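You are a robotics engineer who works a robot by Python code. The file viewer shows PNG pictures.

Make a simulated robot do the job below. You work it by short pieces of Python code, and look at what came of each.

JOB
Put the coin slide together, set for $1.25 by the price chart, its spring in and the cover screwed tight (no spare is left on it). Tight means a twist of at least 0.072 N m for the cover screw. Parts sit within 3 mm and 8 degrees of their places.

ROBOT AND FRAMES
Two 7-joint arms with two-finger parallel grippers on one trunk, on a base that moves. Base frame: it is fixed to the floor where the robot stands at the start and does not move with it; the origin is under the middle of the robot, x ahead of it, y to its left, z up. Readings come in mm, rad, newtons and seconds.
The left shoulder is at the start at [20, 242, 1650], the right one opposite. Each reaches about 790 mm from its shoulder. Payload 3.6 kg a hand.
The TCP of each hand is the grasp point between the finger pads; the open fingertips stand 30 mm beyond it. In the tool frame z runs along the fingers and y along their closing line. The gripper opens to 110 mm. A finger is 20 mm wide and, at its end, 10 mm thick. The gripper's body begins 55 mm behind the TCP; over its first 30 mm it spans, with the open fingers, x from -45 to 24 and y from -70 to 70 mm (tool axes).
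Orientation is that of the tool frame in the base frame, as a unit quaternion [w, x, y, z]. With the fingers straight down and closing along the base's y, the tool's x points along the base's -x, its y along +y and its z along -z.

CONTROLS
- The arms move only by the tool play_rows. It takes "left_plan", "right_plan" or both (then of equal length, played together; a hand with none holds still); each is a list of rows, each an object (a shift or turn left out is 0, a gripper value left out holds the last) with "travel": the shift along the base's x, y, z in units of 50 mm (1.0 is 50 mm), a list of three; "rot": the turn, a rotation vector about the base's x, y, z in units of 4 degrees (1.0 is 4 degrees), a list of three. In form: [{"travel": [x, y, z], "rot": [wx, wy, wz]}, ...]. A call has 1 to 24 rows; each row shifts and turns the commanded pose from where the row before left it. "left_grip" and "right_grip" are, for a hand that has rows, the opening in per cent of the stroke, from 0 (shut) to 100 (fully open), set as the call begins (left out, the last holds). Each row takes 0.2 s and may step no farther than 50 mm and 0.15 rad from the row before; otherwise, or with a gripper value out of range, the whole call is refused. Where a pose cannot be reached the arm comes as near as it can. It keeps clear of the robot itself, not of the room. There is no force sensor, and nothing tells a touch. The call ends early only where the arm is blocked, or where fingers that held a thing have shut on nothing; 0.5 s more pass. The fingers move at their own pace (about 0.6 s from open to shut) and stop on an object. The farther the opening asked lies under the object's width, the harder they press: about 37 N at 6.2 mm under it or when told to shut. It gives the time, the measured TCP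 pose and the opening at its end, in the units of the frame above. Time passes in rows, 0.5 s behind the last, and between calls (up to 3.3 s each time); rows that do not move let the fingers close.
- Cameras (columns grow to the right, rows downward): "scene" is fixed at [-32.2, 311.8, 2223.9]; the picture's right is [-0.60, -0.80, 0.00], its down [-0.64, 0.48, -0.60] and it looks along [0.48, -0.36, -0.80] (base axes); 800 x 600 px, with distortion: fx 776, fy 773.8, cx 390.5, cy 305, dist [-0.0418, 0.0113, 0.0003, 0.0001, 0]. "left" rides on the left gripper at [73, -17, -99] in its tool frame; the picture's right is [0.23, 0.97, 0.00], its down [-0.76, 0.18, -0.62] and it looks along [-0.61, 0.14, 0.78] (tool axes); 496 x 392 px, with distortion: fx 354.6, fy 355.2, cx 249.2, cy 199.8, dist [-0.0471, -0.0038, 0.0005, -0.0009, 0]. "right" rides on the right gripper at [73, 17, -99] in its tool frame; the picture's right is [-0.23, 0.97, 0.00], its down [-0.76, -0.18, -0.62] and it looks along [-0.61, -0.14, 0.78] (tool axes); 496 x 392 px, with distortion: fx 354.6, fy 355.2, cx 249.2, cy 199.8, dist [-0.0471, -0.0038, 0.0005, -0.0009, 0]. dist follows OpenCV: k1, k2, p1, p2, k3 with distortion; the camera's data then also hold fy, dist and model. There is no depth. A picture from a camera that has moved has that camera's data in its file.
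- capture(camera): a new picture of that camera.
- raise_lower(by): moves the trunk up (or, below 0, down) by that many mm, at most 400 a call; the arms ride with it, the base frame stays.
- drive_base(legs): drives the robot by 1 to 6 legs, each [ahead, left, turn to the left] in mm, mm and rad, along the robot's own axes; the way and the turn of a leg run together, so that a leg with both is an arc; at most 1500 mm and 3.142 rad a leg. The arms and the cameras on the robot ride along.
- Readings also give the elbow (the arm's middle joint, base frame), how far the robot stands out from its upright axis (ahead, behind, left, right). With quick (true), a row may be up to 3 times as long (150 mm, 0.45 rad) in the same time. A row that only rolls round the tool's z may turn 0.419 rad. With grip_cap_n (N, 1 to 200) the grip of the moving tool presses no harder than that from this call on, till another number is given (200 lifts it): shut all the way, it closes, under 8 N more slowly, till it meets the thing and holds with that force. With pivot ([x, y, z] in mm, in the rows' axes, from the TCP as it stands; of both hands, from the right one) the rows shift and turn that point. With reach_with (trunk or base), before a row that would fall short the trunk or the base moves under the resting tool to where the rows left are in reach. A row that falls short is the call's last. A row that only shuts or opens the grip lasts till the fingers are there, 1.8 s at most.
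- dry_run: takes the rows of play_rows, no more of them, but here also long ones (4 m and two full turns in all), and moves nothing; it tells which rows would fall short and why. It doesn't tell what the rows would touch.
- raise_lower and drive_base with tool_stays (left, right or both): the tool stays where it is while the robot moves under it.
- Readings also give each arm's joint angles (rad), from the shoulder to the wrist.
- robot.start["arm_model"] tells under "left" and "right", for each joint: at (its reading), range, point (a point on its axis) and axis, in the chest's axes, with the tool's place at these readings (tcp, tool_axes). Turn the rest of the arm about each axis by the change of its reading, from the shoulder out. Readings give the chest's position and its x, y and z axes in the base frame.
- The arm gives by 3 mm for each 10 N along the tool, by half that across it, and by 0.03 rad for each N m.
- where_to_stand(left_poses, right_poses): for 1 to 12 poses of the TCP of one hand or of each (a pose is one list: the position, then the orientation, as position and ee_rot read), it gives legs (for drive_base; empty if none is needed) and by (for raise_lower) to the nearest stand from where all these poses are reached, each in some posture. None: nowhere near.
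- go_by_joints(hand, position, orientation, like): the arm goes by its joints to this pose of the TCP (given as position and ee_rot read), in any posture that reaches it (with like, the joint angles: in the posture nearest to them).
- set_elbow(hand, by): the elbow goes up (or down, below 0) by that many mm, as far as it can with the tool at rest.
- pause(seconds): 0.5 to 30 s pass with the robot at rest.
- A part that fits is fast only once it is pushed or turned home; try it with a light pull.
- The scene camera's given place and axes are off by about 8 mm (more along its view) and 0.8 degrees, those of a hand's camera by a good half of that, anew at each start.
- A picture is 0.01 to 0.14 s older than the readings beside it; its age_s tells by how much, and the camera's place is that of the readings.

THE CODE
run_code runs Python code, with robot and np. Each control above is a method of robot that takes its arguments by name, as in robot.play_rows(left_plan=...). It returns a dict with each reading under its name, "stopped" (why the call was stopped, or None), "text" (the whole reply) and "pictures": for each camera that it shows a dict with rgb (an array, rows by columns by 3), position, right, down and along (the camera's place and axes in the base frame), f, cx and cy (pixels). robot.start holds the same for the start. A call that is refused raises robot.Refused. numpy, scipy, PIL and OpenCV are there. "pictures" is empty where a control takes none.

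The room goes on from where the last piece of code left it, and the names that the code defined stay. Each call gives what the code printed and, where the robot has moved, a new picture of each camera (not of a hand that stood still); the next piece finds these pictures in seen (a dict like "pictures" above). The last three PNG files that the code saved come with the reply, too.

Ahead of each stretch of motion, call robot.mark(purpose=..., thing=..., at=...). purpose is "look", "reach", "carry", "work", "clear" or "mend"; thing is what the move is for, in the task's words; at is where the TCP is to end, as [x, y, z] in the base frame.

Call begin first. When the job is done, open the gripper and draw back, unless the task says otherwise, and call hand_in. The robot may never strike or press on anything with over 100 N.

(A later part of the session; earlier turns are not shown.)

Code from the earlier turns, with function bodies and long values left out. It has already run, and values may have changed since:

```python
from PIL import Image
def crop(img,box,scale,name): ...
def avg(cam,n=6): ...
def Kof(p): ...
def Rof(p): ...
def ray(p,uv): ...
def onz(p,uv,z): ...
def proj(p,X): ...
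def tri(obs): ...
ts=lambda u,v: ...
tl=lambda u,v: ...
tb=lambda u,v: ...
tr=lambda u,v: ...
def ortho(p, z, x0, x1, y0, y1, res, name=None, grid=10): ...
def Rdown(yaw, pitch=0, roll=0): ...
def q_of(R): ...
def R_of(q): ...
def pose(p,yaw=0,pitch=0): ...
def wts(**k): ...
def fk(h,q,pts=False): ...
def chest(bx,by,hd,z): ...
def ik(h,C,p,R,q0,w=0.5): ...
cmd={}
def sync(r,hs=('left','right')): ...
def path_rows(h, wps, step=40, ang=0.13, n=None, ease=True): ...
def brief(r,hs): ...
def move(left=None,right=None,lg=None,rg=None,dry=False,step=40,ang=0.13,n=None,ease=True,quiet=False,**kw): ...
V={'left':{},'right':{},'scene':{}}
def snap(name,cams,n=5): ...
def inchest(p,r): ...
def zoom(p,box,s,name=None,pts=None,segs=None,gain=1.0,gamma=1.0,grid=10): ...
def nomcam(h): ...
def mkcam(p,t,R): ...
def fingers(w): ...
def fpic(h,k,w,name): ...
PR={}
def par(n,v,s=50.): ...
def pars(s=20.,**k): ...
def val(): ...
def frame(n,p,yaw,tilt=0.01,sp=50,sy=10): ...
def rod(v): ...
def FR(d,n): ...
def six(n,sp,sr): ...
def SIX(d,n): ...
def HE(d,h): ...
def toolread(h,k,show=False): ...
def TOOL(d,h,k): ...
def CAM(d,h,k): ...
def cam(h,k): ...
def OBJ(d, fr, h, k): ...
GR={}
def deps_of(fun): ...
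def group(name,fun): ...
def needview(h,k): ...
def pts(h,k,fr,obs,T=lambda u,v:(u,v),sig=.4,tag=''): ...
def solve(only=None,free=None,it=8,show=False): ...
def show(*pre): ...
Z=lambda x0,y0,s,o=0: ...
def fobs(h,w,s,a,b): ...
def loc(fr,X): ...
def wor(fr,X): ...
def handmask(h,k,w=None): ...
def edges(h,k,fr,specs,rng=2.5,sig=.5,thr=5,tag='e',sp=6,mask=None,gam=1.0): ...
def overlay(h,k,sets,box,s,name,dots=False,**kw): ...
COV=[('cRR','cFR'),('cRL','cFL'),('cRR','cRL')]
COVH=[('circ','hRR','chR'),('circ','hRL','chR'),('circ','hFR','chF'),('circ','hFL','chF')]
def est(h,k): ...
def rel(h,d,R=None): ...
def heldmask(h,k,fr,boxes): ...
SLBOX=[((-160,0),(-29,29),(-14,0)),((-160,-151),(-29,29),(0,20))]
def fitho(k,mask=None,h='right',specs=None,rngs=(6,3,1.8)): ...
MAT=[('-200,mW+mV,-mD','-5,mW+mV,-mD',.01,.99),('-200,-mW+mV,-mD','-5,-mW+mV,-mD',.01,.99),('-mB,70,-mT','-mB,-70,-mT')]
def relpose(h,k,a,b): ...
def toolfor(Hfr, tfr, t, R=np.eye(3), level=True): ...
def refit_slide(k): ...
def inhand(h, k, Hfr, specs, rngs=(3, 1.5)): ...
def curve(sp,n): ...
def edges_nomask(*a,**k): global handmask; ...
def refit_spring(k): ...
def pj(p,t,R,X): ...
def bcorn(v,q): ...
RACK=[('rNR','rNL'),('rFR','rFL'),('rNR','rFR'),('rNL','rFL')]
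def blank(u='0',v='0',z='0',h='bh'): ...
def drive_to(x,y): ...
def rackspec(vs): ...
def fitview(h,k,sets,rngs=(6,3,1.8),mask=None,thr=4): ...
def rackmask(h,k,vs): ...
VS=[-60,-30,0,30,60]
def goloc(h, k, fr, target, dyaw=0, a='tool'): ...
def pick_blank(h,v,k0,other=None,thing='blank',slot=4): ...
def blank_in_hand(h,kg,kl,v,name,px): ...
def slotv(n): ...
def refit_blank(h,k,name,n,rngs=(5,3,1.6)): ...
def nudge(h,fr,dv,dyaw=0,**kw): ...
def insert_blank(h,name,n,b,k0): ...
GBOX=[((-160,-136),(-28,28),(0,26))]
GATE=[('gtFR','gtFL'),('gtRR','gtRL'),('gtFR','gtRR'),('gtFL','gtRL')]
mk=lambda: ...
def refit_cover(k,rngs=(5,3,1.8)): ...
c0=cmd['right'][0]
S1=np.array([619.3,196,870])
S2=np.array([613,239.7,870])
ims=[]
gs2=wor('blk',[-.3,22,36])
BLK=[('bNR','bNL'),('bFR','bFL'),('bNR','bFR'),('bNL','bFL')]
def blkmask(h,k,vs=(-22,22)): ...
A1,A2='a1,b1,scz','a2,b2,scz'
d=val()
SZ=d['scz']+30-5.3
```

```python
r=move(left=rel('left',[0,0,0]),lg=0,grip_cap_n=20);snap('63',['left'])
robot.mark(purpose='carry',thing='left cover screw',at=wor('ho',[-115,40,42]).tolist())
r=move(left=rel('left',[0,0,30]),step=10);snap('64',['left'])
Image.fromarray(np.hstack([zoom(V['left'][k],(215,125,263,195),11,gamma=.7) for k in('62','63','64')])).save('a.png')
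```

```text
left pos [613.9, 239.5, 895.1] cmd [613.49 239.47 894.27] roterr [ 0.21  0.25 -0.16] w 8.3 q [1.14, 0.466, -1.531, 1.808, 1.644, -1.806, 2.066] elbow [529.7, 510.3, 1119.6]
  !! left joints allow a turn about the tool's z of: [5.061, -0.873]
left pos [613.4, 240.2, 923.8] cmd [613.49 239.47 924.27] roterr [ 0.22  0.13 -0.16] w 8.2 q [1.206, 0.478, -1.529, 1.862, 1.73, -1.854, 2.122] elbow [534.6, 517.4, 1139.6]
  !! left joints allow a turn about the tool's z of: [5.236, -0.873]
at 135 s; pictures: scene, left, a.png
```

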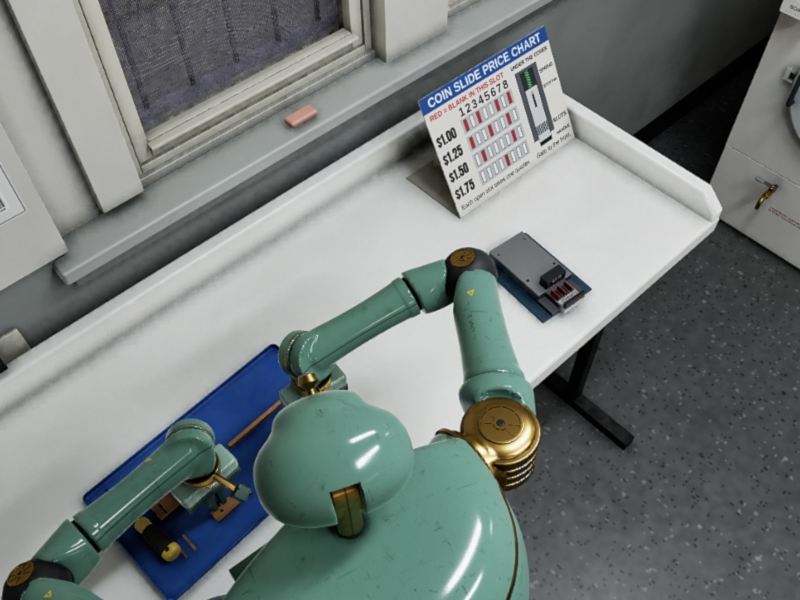

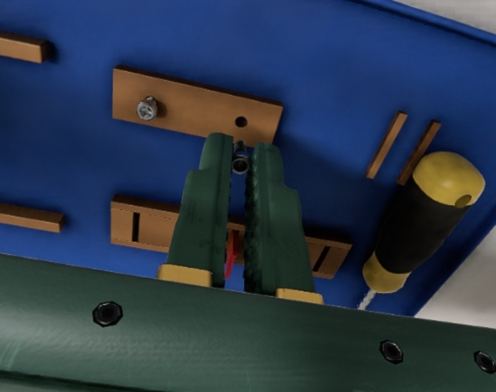

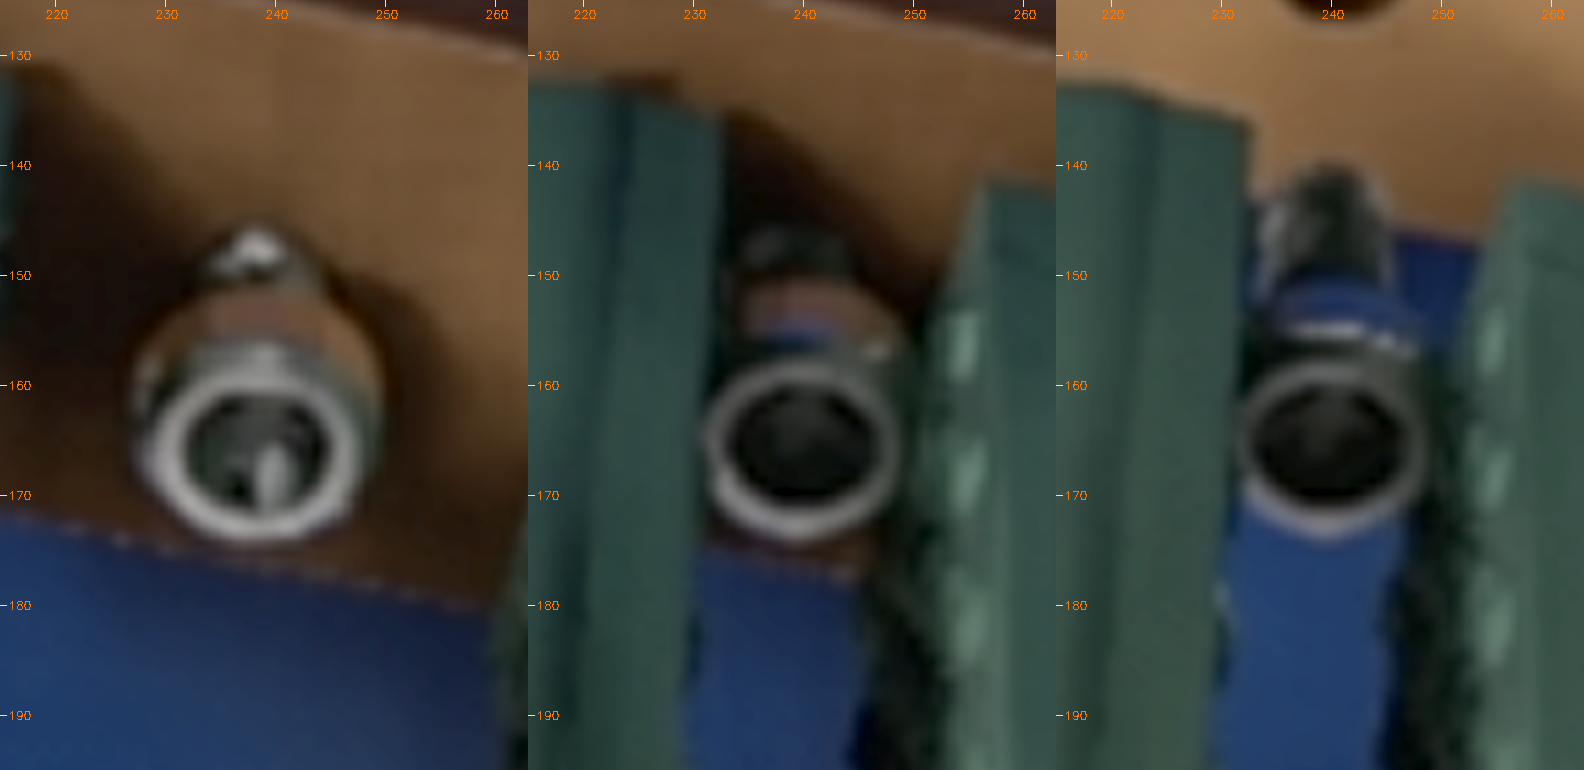

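```python
gs1=wor('blk',[d['a1'],d['b1'],SZ]);robot.mark(purpose='reach',thing='right cover screw',at=gs1.tolist())
r=move(left=[([610,280,960],None),([600,425,975],Rdown(-.6))],right=[(gs1+[0,-30,55],Rdown(8.6)),(gs1+[0,0,20],None)],rg=21,step=32);snap('65',['left','right'])
mk=lambda k:(lambda:blkmask('right',k)()|rackmask('right',k,VS)())
fitview('right','65',[('blk',BLK),('rack',RACK)],mask=mk('65'),rngs=(7,3.5,1.8));t,_=relpose('right','65','tool','blk')
assert np.linalg.norm(t-[0,-22,SZ+20])<4.5
r=move(right=[goloc('right','65','blk',[d['a1'],d['b1'],SZ-.3])],step=8);snap('66',['right'])
fitview('right','66',[('blk',BLK),('rack',RACK)],mask=mk('66'),rngs=(7,3.5,1.8));t,_=relpose('right','66','tool','blk')
assert abs(t[1]+22)<.7 and abs(t[2]-SZ)<1.3
r=move(right=rel('right',[0,0,0]),rg=0,grip_cap_n=20);snap('67',['right'])
robot.mark(purpose='carry',thing='right cover screw',at=wor('ho',[-115,-40,42]).tolist())
c0=cmd['right'][0];r=move(right=[(c0+[0,0,25],None),(c0+[12,-35,75],Rdown(-.6))],step=18);snap('68',['right'])
Image.fromarray(np.hstack([zoom(V['right'][k],(228,120,276,190),11,gamma=.7) for k in('66','67','68')])).save('a.png');zoom(V['right']['65'],(228,108,274,158),18,'b.png',gamma=.8,grid=5);
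```

```text
left pos [600.3, 425.0, 974.8] cmd [600. 425. 975.] roterr [-0.34  0.12 -0.09] w 8.2 q [1.199, 1.079, -1.375, 2.133, 1.854, -1.815, 1.602] elbow [429.9, 663.2, 1190.3]
right pos [618.4, 197.0, 914.5] cmd [619.64 196.4  915.34] roterr [-0.23 -0.02  0.23] w 21.5 q [1.424, 0.068, -1.81, 1.529, 1.805, -1.567, 1.826] elbow [575.9, -79.0, 1184.3]
  !! left joints allow a turn about the tool's z of: [4.712, -1.396]
  !! right joints allow a turn about the tool's z of: [1.222, -4.887]
{'r65:blk:e': (39, 0.3), 'r65:rack:e': (25, 0.29)}
tool in blk [  0.28 -21.    54.95] yaw,pitch,roll [ 0.11  0.15 -0.21]
tool in blk [  0.28 -21.    54.95] yaw,pitch,roll [ 0.11  0.15 -0.21]
right pos [620.3, 195.3, 896.0] cmd [619.38 195.32 895.99] roterr [ 0.01 -0.11  0.12] w 21.5 q [1.382, 0.066, -1.822, 1.499, 1.754, -1.536, 1.801] elbow [569.3, -80.1, 1170.5]
  !! right joints allow a turn about the tool's z of: [1.222, -4.712]
{'r66:blk:e': (38, 0.31), 'r66:rack:e': (20, 0.3)}
tool in blk [  0.31 -22.82  35.3 ] yaw,pitch,roll [ 0.14 -0.03 -0.01]
Traceback (most recent call last):
  File "code63", line 9, in <module>
    assert abs(t[1]+22)<.7 and abs(t[2]-SZ)<1.3
           ^^^^^^^^^^^^^^^^^^^^^^^^^^^^^^^^^^^^
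AssertionError
at 138 s; pictures: scene, right, left
```

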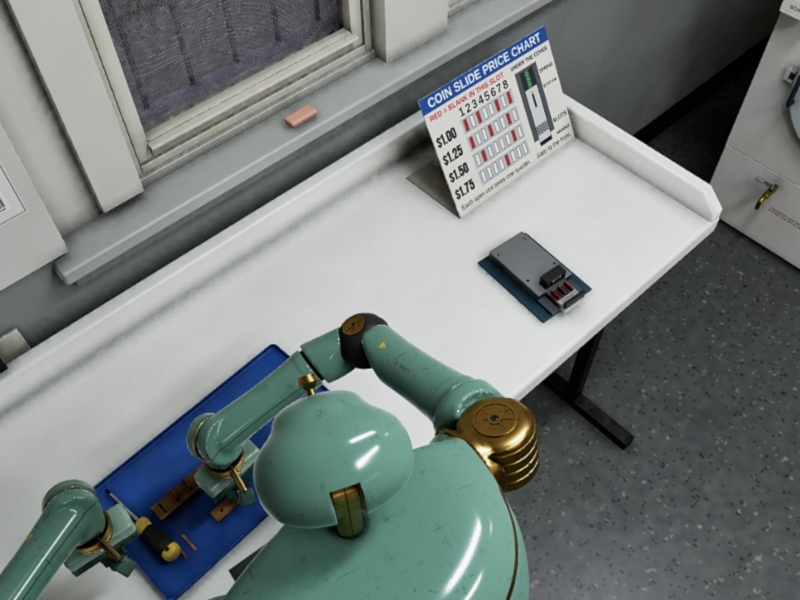

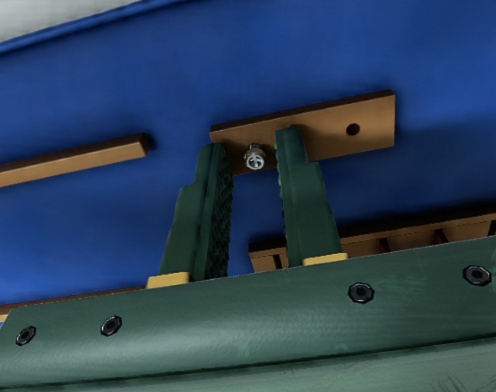

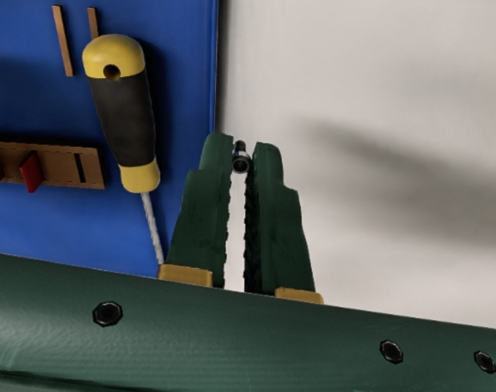

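```python
r=nudge('right','blk',[0,.8,0],rg=0,grip_cap_n=20,n=4);snap('67',['right'])
assert r['right_gripper_width']<9.5
robot.mark(purpose='carry',thing='right cover screw',at=wor('ho',[-115,-40,42]).tolist())
c0=cmd['right'][0];r=move(right=[(c0+[0,0,25],None),(c0+[12,-35,75],Rdown(-.6))],step=18);snap('68',['right'])
Image.fromarray(np.hstack([zoom(V['right'][k],(228,120,276,190),11,gamma=.7) for k in('66','67','68')])).save('a.png');zoom(V['right']['65'],(228,108,274,158),18,'b.png',gamma=.8,grid=5);zoom(V['left']['65'],(218,130,264,180),18,'c.png',gamma=.7,grid=5);
```

```text
right pos [620.4, 195.5, 895.2] cmd [619.26 196.11 895.99] roterr [-0.11 -0.01  0.12] w 8.2 q [1.382, 0.063, -1.822, 1.494, 1.758, -1.539, 1.801] elbow [570.5, -78.1, 1173.4]
  !! right joints allow a turn about the tool's z of: [1.222, -4.712]
right pos [631.2, 161.8, 970.8] cmd [631.26 161.11 970.99] roterr [-0.12 -0.11  0.03] w 8.2 q [1.56, 0.192, -1.787, 1.67, 1.927, -1.609, 1.991] elbow [583.5, -116.1, 1227.5]
  !! right joints allow a turn about the tool's z of: [1.047, -5.236]
at 141 s; pictures: scene, right, a.png, b.png, c.png
```

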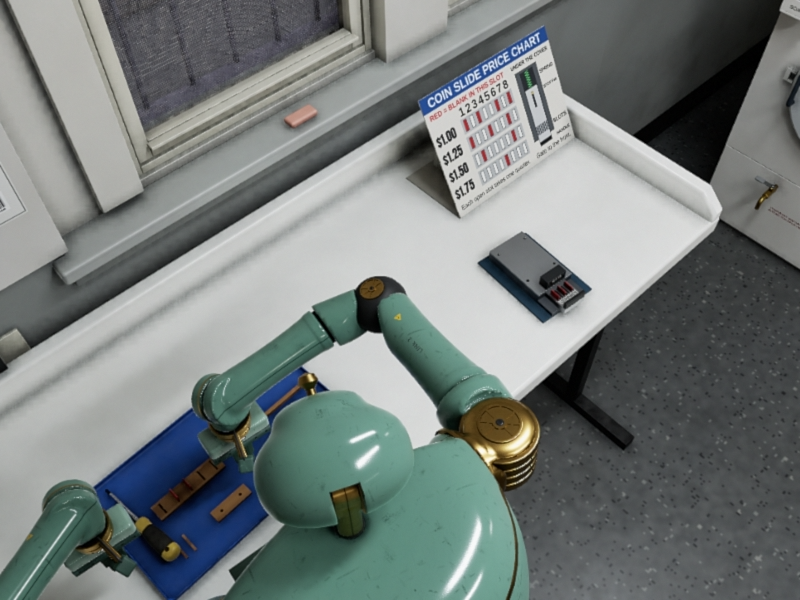

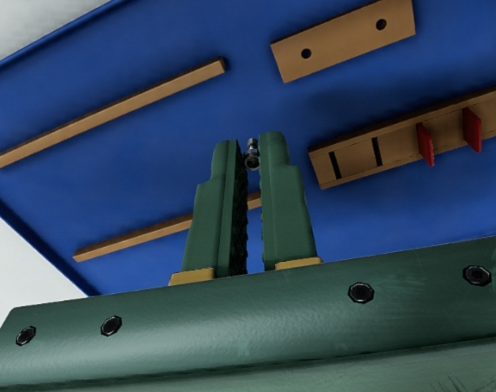

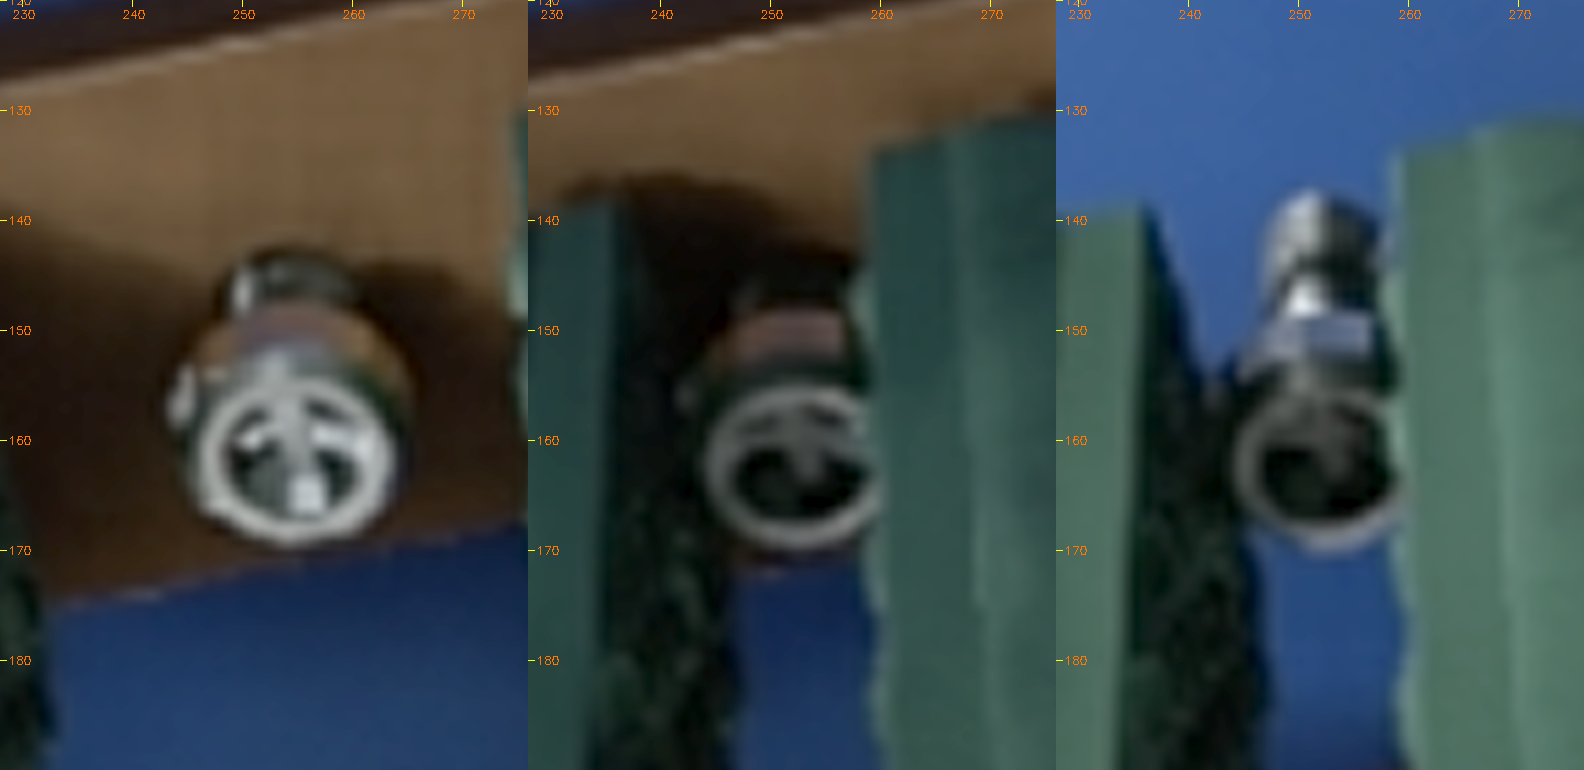

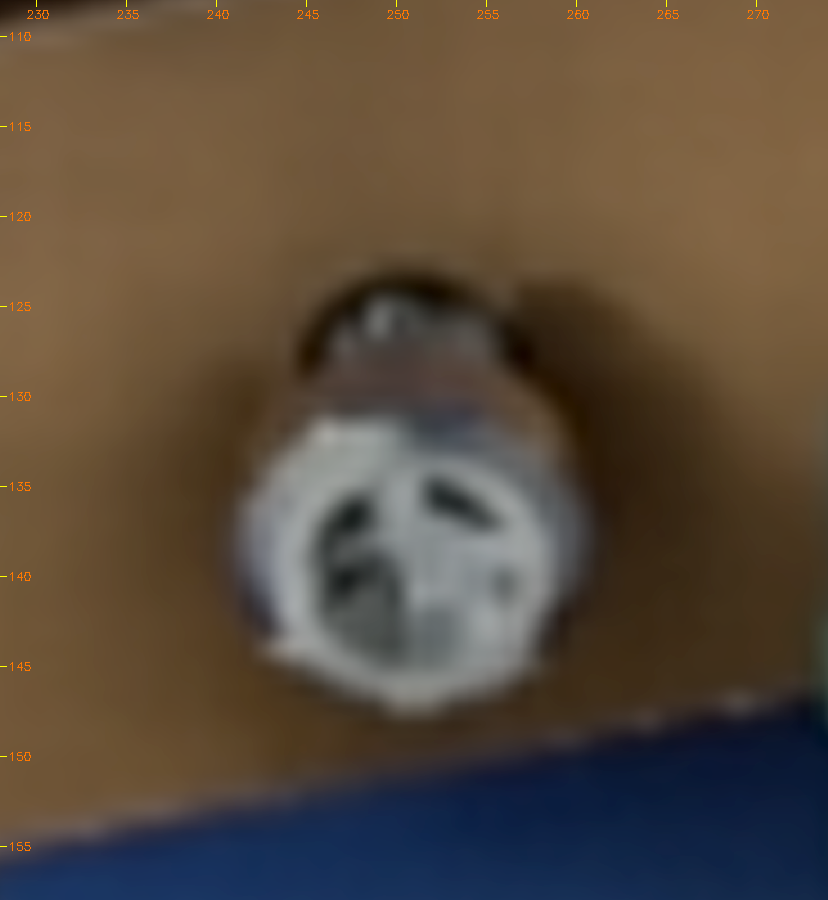

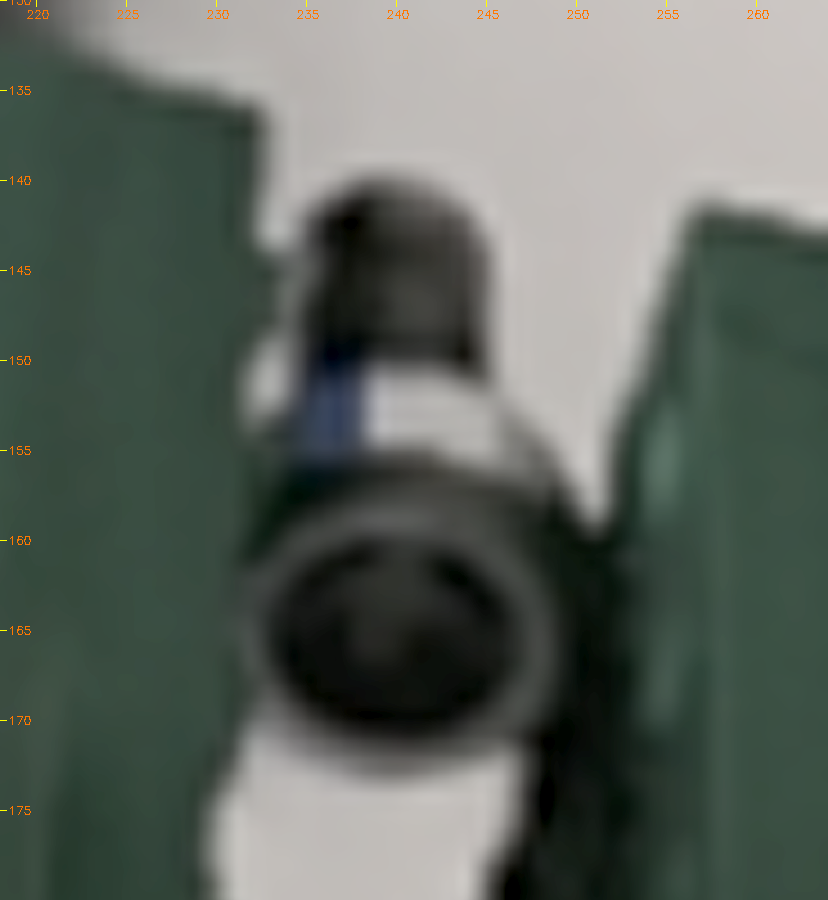

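```python
par('scL',18.8,1.5)
def screw_in_hand(h,kg,kl,i,name,px):
    fitview(h,kg,[('blk',BLK),('rack',RACK)],mask=lambda:blkmask(h,kg)()|rackmask(h,kg,VS)(),rngs=(5,3,1.8))
    frame(name,[0,0,-24],0,tilt=1,sp=3,sy=.01)
    group('link'+name,lambda d:((OBJ(d,name,h,kg)[0]-FR(d,'blk')[0])@FR(d,'blk')[1]-[d[f'a{i}'],d[f'b{i}'],d['scz']])/np.array([.5,1,.1]))
    pts(h,kl,name,{'0,0,0':px[0],'-2.2,0,-scL':px[1]},sig=.3)
screw_in_hand('left','63','65',2,'HsL',[(239.8,165.4),(239.9,139.6)]);screw_in_hand('right','67','68',1,'HsR',[(252.6,162.4),(251.9,137.4)])
pts('right','65','blk',{A1:(228+411/18,108+580/18)},tag='s');pts('right','66','blk',{A1:(228+296/11,120+461/11)},tag='s');pts('left','62','blk',{A2:(195+390/9,110+506/9)},tag='s')
solve();show('HsL','HsR','sc','cv2','chF');relpose('right','60','cv2','ho')
r=drive_to(235,-490)
p,R=toolfor('HsR','cv2',[-115,-40,PR['scL'][0]+8])
r=move(right=[(p+[0,10,38],R),(p,R)],step=30);snap('69',['right'])
SCBOX=[((-5,5),(-5,5),(-5,0)),((-2.5,2.5),(-2.5,2.5),(-19,0))]
def fit_unit(h,k,mk0,rngs=(7,3.5,1.8),holes=COVH[2:]):
    gm=lambda:mk0()|heldmask(h,k,'cv2',GBOX)
    fitview(h,k,[('ho',MAT)],mask=lambda:gm()|heldmask(h,k,'ho',[((-160,0),(-50,50),(-15,5))])|heldmask(h,k,'sl2',SLBOX),rngs=rngs)
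    for rg in(3.5,1.8):
        edges(h,k,'cv2',COV+holes,rg,mask=gm());edges(h,k,'cv2',GATE[1:],rg,mask=mk0(),tag='g')
        solve(only=lambda g:g.startswith(h[0]+k+':'),free=lambda n:n.startswith('v'+h[0]+k+'_'))
    d=val();print({g:(len(f(d)),round(float(np.sqrt(np.mean(f(d)**2))),2)) for g,(f,_) in GR.items() if g.startswith(h[0]+k+':')})
def refit_screw(h,k,name,v):
    fit_unit(h,k,lambda:heldmask(h,k,name,SCBOX))
    t,R=relpose(h,k,name,'cv2');b=t+R@[0,0,-PR['scL'][0]]-[-115,v,0];print('tip vs hole',b)
    overlay(h,k,[('cv2',COV+COVH+GATE),('ho',MAT)],(80,20,420,290),4,'a.png',gamma=.7,grid=20)
    overlay(h,k,[('cv2',COVH),(name,[('circ','0,0,-scL','2.3'),('circ','0,0,0','3.5')])],(220,118,272,178),14,'b.png',gamma=.7,grid=5);return b
b=refit_screw('right','69','HsR',-40)
```

```text
{'l63:blk:e': (42, 0.21), 'l63:rack:e': (13, 0.24)}
{'r67:blk:e': (39, 0.32), 'r67:rack:e': (19, 0.27)}
HsL_x=-0.71±0.26  HsL_y=0.03±0.15  HsL_z=-23.88±0.44  HsL_rx=-1.70±0.54  HsL_ry=-0.83±0.78
HsR_x=-0.31±0.28  HsR_y=0.07±0.15  HsR_z=-23.77±0.48  HsR_rx=0.61±0.54  HsR_ry=-0.01±0.80
scz=11.32±0.14  scL=17.78±0.45
cv2_x=757.28±0.28  cv2_y=-595.17±0.27  cv2_z=885.57±0.45  cv2_yaw=-0.55±0.09
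chF=3.11±0.05
cv2 in ho [-0.41  0.53  4.55] yaw,pitch,roll [-0.    0.01  0.  ]
left pos [613.3, -223.6, 974.7] cmd [ 613.3 -223.6  974.7] roterr [0. 0. 0.] w 8.2 q [1.201, 1.079, -1.377, 2.133, 1.854, -1.817, 1.606] elbow [444.3, 9.3, 1194.6]
right pos [644.3, -487.1, 968.8] cmd [ 644.3 -487.1  968.8] roterr [0. 0. 0.] w 8.2 q [1.559, 0.192, -1.787, 1.669, 1.927, -1.609, 1.99] elbow [597.4, -768.7, 1229.3]
[234.5, -493.9, 0.0]
right pos [642.6, -633.8, 937.4] cmd [ 642.21 -634.13  935.12] roterr [-0.11 -0.11  0.09] w 8.2 q [1.496, 0.632, -1.827, 1.913, 1.768, -1.532, 1.791] elbow [550.4, -895.6, 1213.6]
  !! right joints allow a turn about the tool's z of: [1.222, -4.887]
{'r69:ho:e': (34, 0.12)}
{'r69:ho:e': (34, 0.56), 'r69:cv2:e': (58, 0.58), 'r69:cv2:g': (38, 0.34)}
HsR in cv2 [-114.83  -39.74   26.14] yaw,pitch,roll [-0.09 -0.2   0.32]
tip vs hole [0.23 0.36 8.36]
at 147 s; pictures: scene, right, left, a.png, b.png
```

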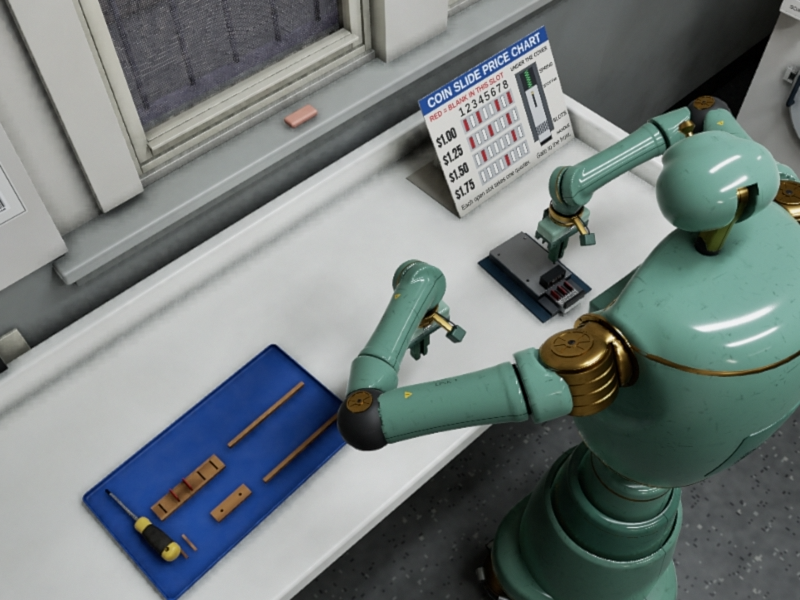

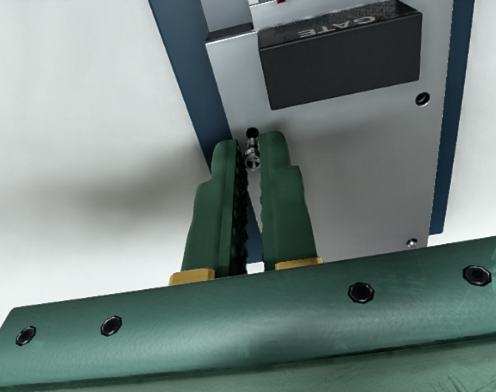

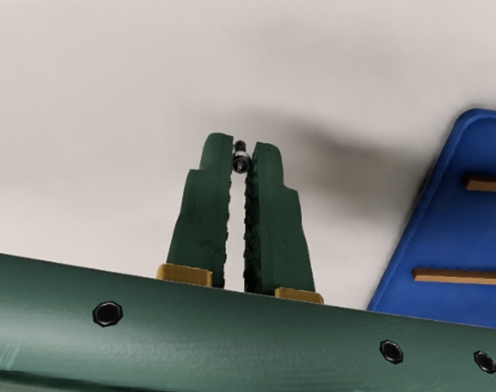

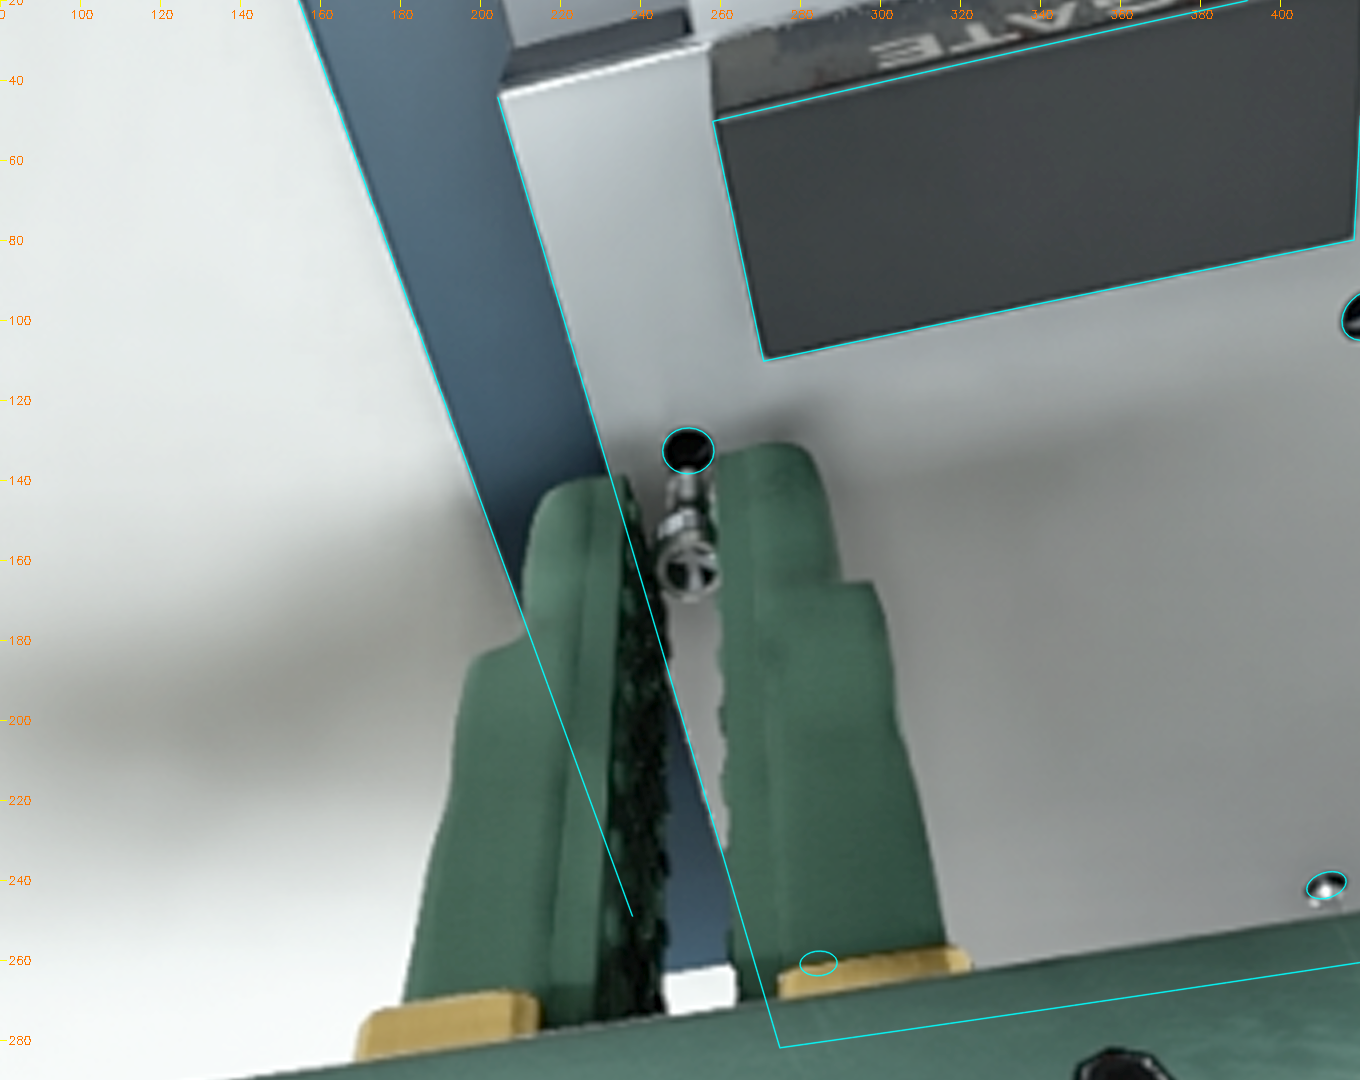

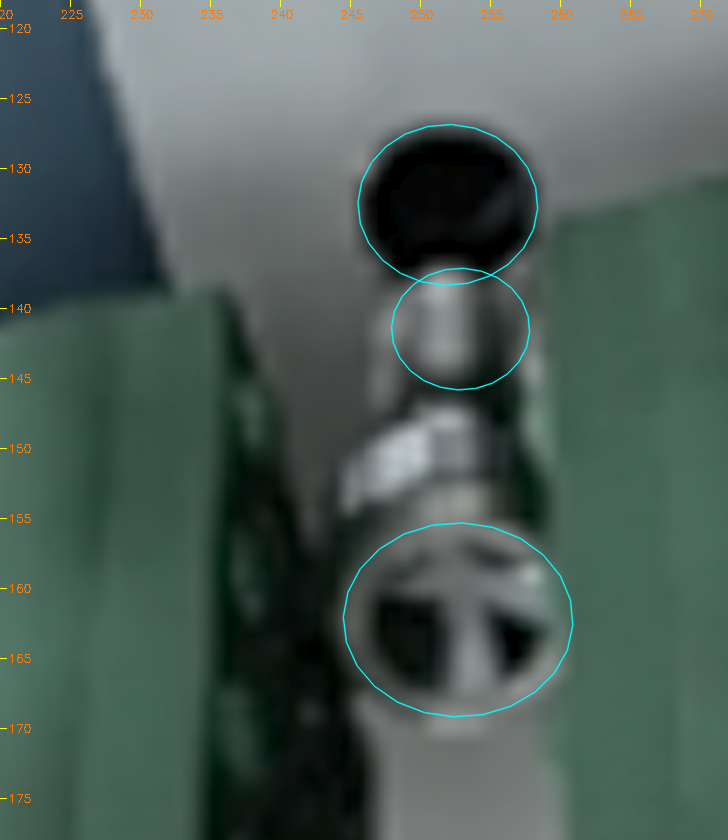

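```python
nudge('right','cv2',[0,-.2,1.5-b[2]],step=3);snap('70',['right']);b=refit_screw('right','70','HsR',-40)
assert np.abs(b[:2]-[.2,.1]).max()<.7
nudge('right','cv2',[(.2-b[0])*.7,(.1-b[1])*.7,-5.5-b[2]],step=2.5);snap('71',['right']);b=refit_screw('right','71','HsR',-40)
Image.fromarray(np.hstack([zoom(V['right'][k],(228,120,276,180),11,gamma=.7) for k in('69','70','71')])).save('c.png')
```

```text
right pos [643.6, -633.7, 929.8] cmd [ 642.21 -634.33  928.26] roterr [-0.11 -0.11  0.09] w 8.2 q [1.482, 0.628, -1.831, 1.901, 1.752, -1.522, 1.784] elbow [549.8, -893.2, 1205.4]
  !! right joints allow a turn about the tool's z of: [1.222, -4.887]
{'r70:ho:e': (34, 0.15)}
{'r70:ho:e': (34, 0.61), 'r70:cv2:e': (53, 0.62), 'r70:cv2:g': (38, 0.33)}
HsR in cv2 [-114.42  -40.28   20.29] yaw,pitch,roll [-0.06 -0.22  0.25]
tip vs hole [ 0.65 -0.2   2.51]
right pos [643.5, -634.1, 921.5] cmd [ 641.89 -634.12  920.24] roterr [-0.11 -0.    0.09] w 8.2 q [1.463, 0.623, -1.834, 1.89, 1.73, -1.511, 1.78] elbow [549.4, -891.2, 1204.4]
  !! right joints allow a turn about the tool's z of: [1.222, -4.712]
{'r71:ho:e': (33, 0.13)}
{'r71:ho:e': (33, 0.74), 'r71:cv2:e': (48, 0.73), 'r71:cv2:g': (42, 0.3)}
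HsR in cv2 [-114.93  -40.49   11.89] yaw,pitch,roll [-0.08 -0.14  0.2 ]
tip vs hole [ 0.11 -0.43 -5.89]
at 149 s; pictures: scene, right, a.png, b.png, c.png
```

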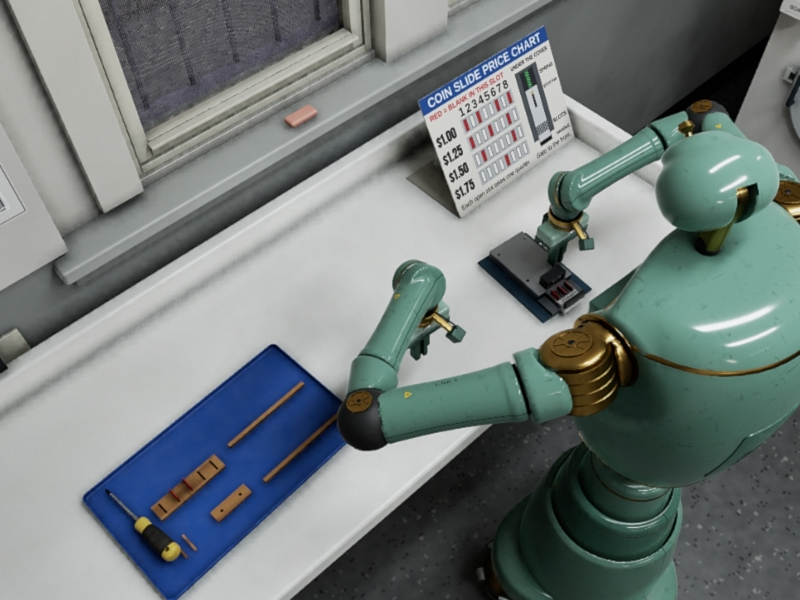

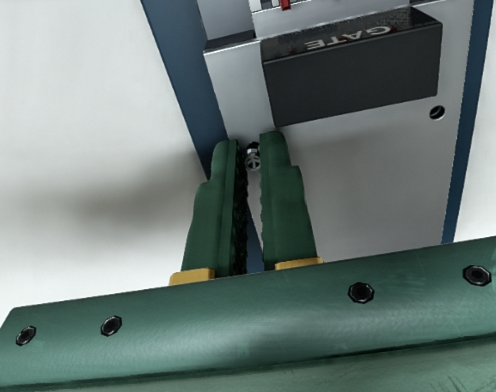

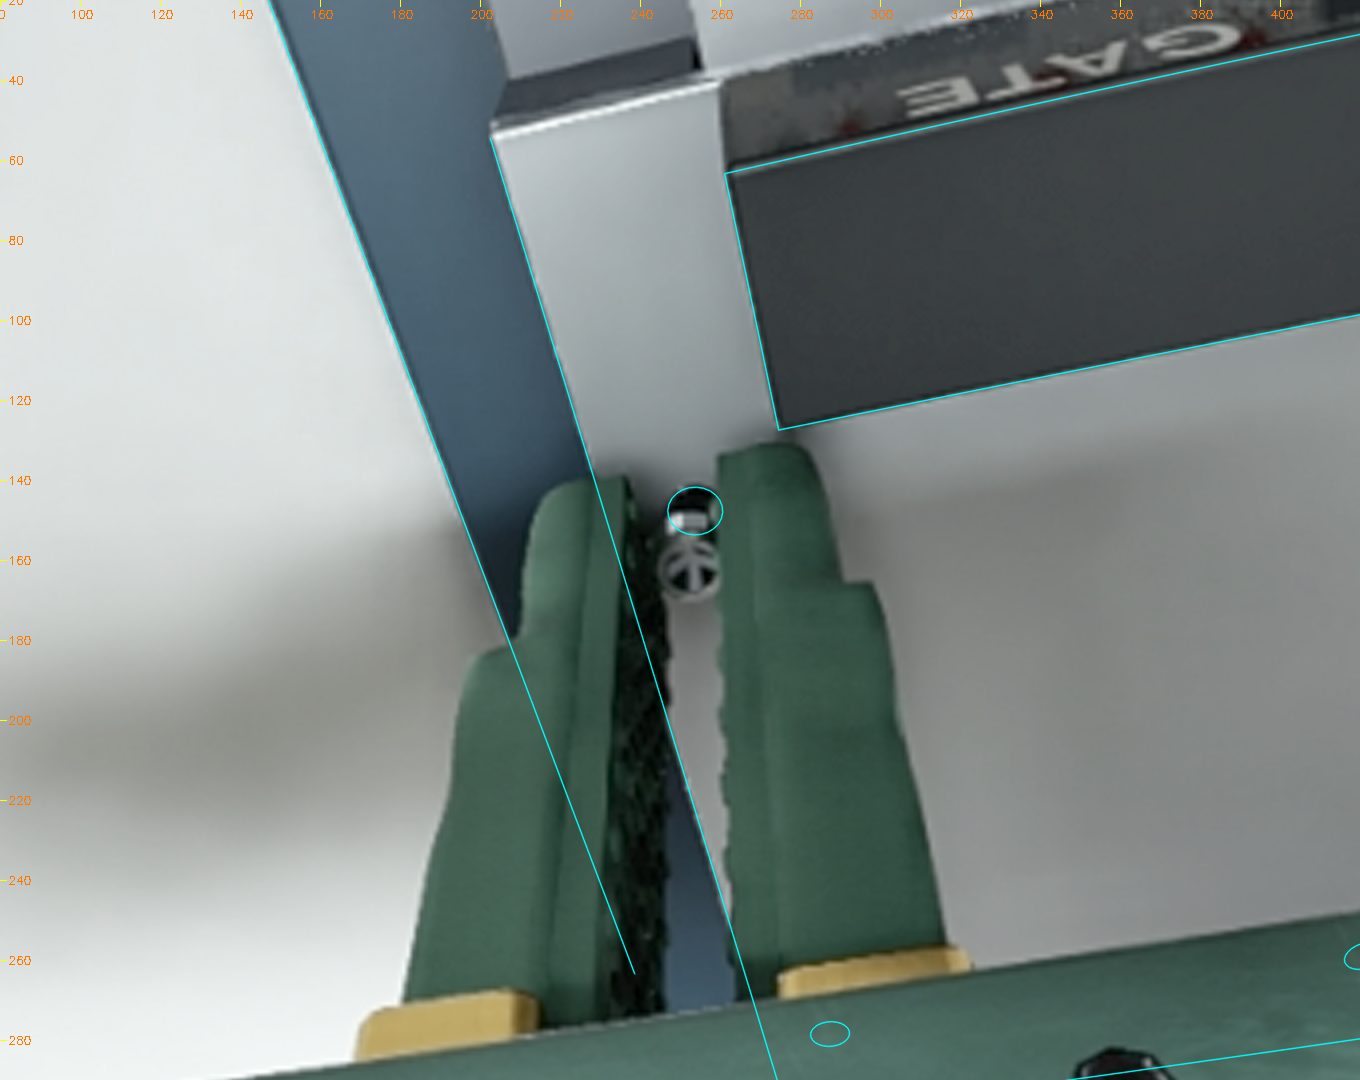

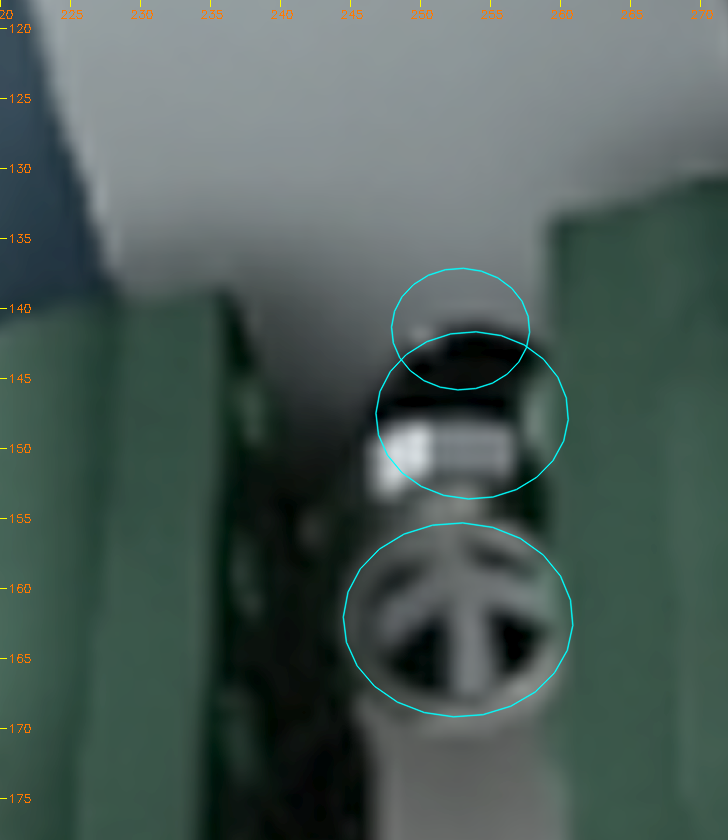

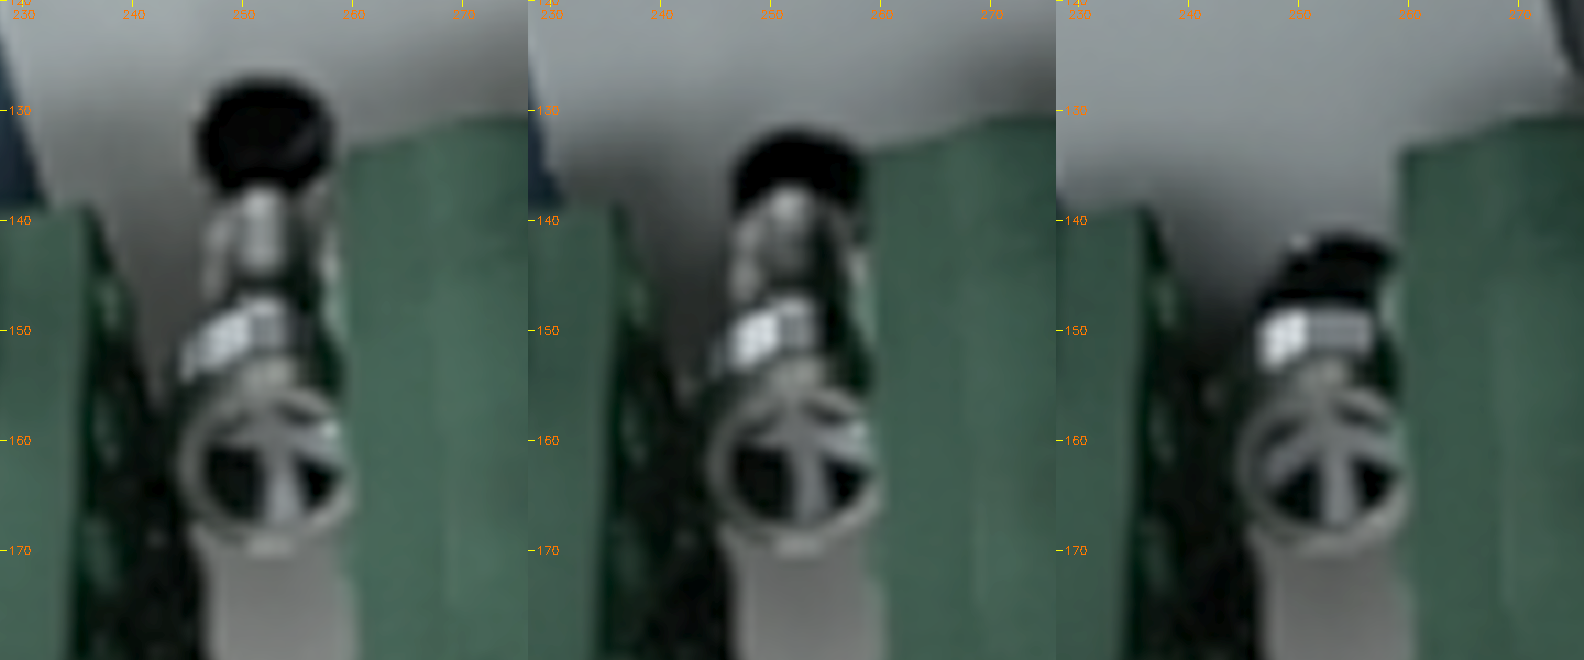

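```python
nudge('right','cv2',[0,.35,-3],step=1.5);snap('72',['right']);b=refit_screw('right','72','HsR',-40)
Image.fromarray(np.hstack([zoom(V['right'][k],(228,120,276,180),11,gamma=.7) for k in('70','71','72')])).save('c.png')
```

```text
right pos [643.3, -634.1, 918.6] cmd [ 641.9  -633.77  917.24] roterr [-0.11 -0.    0.09] w 8.2 q [1.457, 0.621, -1.834, 1.885, 1.724, -1.506, 1.777] elbow [552.0, -891.5, 1202.9]
  !! right joints allow a turn about the tool's z of: [1.222, -4.712]
{'r72:ho:e': (33, 0.13)}
{'r72:ho:e': (33, 0.76), 'r72:cv2:e': (47, 0.7), 'r72:cv2:g': (41, 0.27)}
HsR in cv2 [-115.13  -40.44    8.89] yaw,pitch,roll [-0.09 -0.08  0.23]
tip vs hole [-0.11 -0.36 -8.89]
at 150 s; pictures: scene, a.png, b.png, c.png
```

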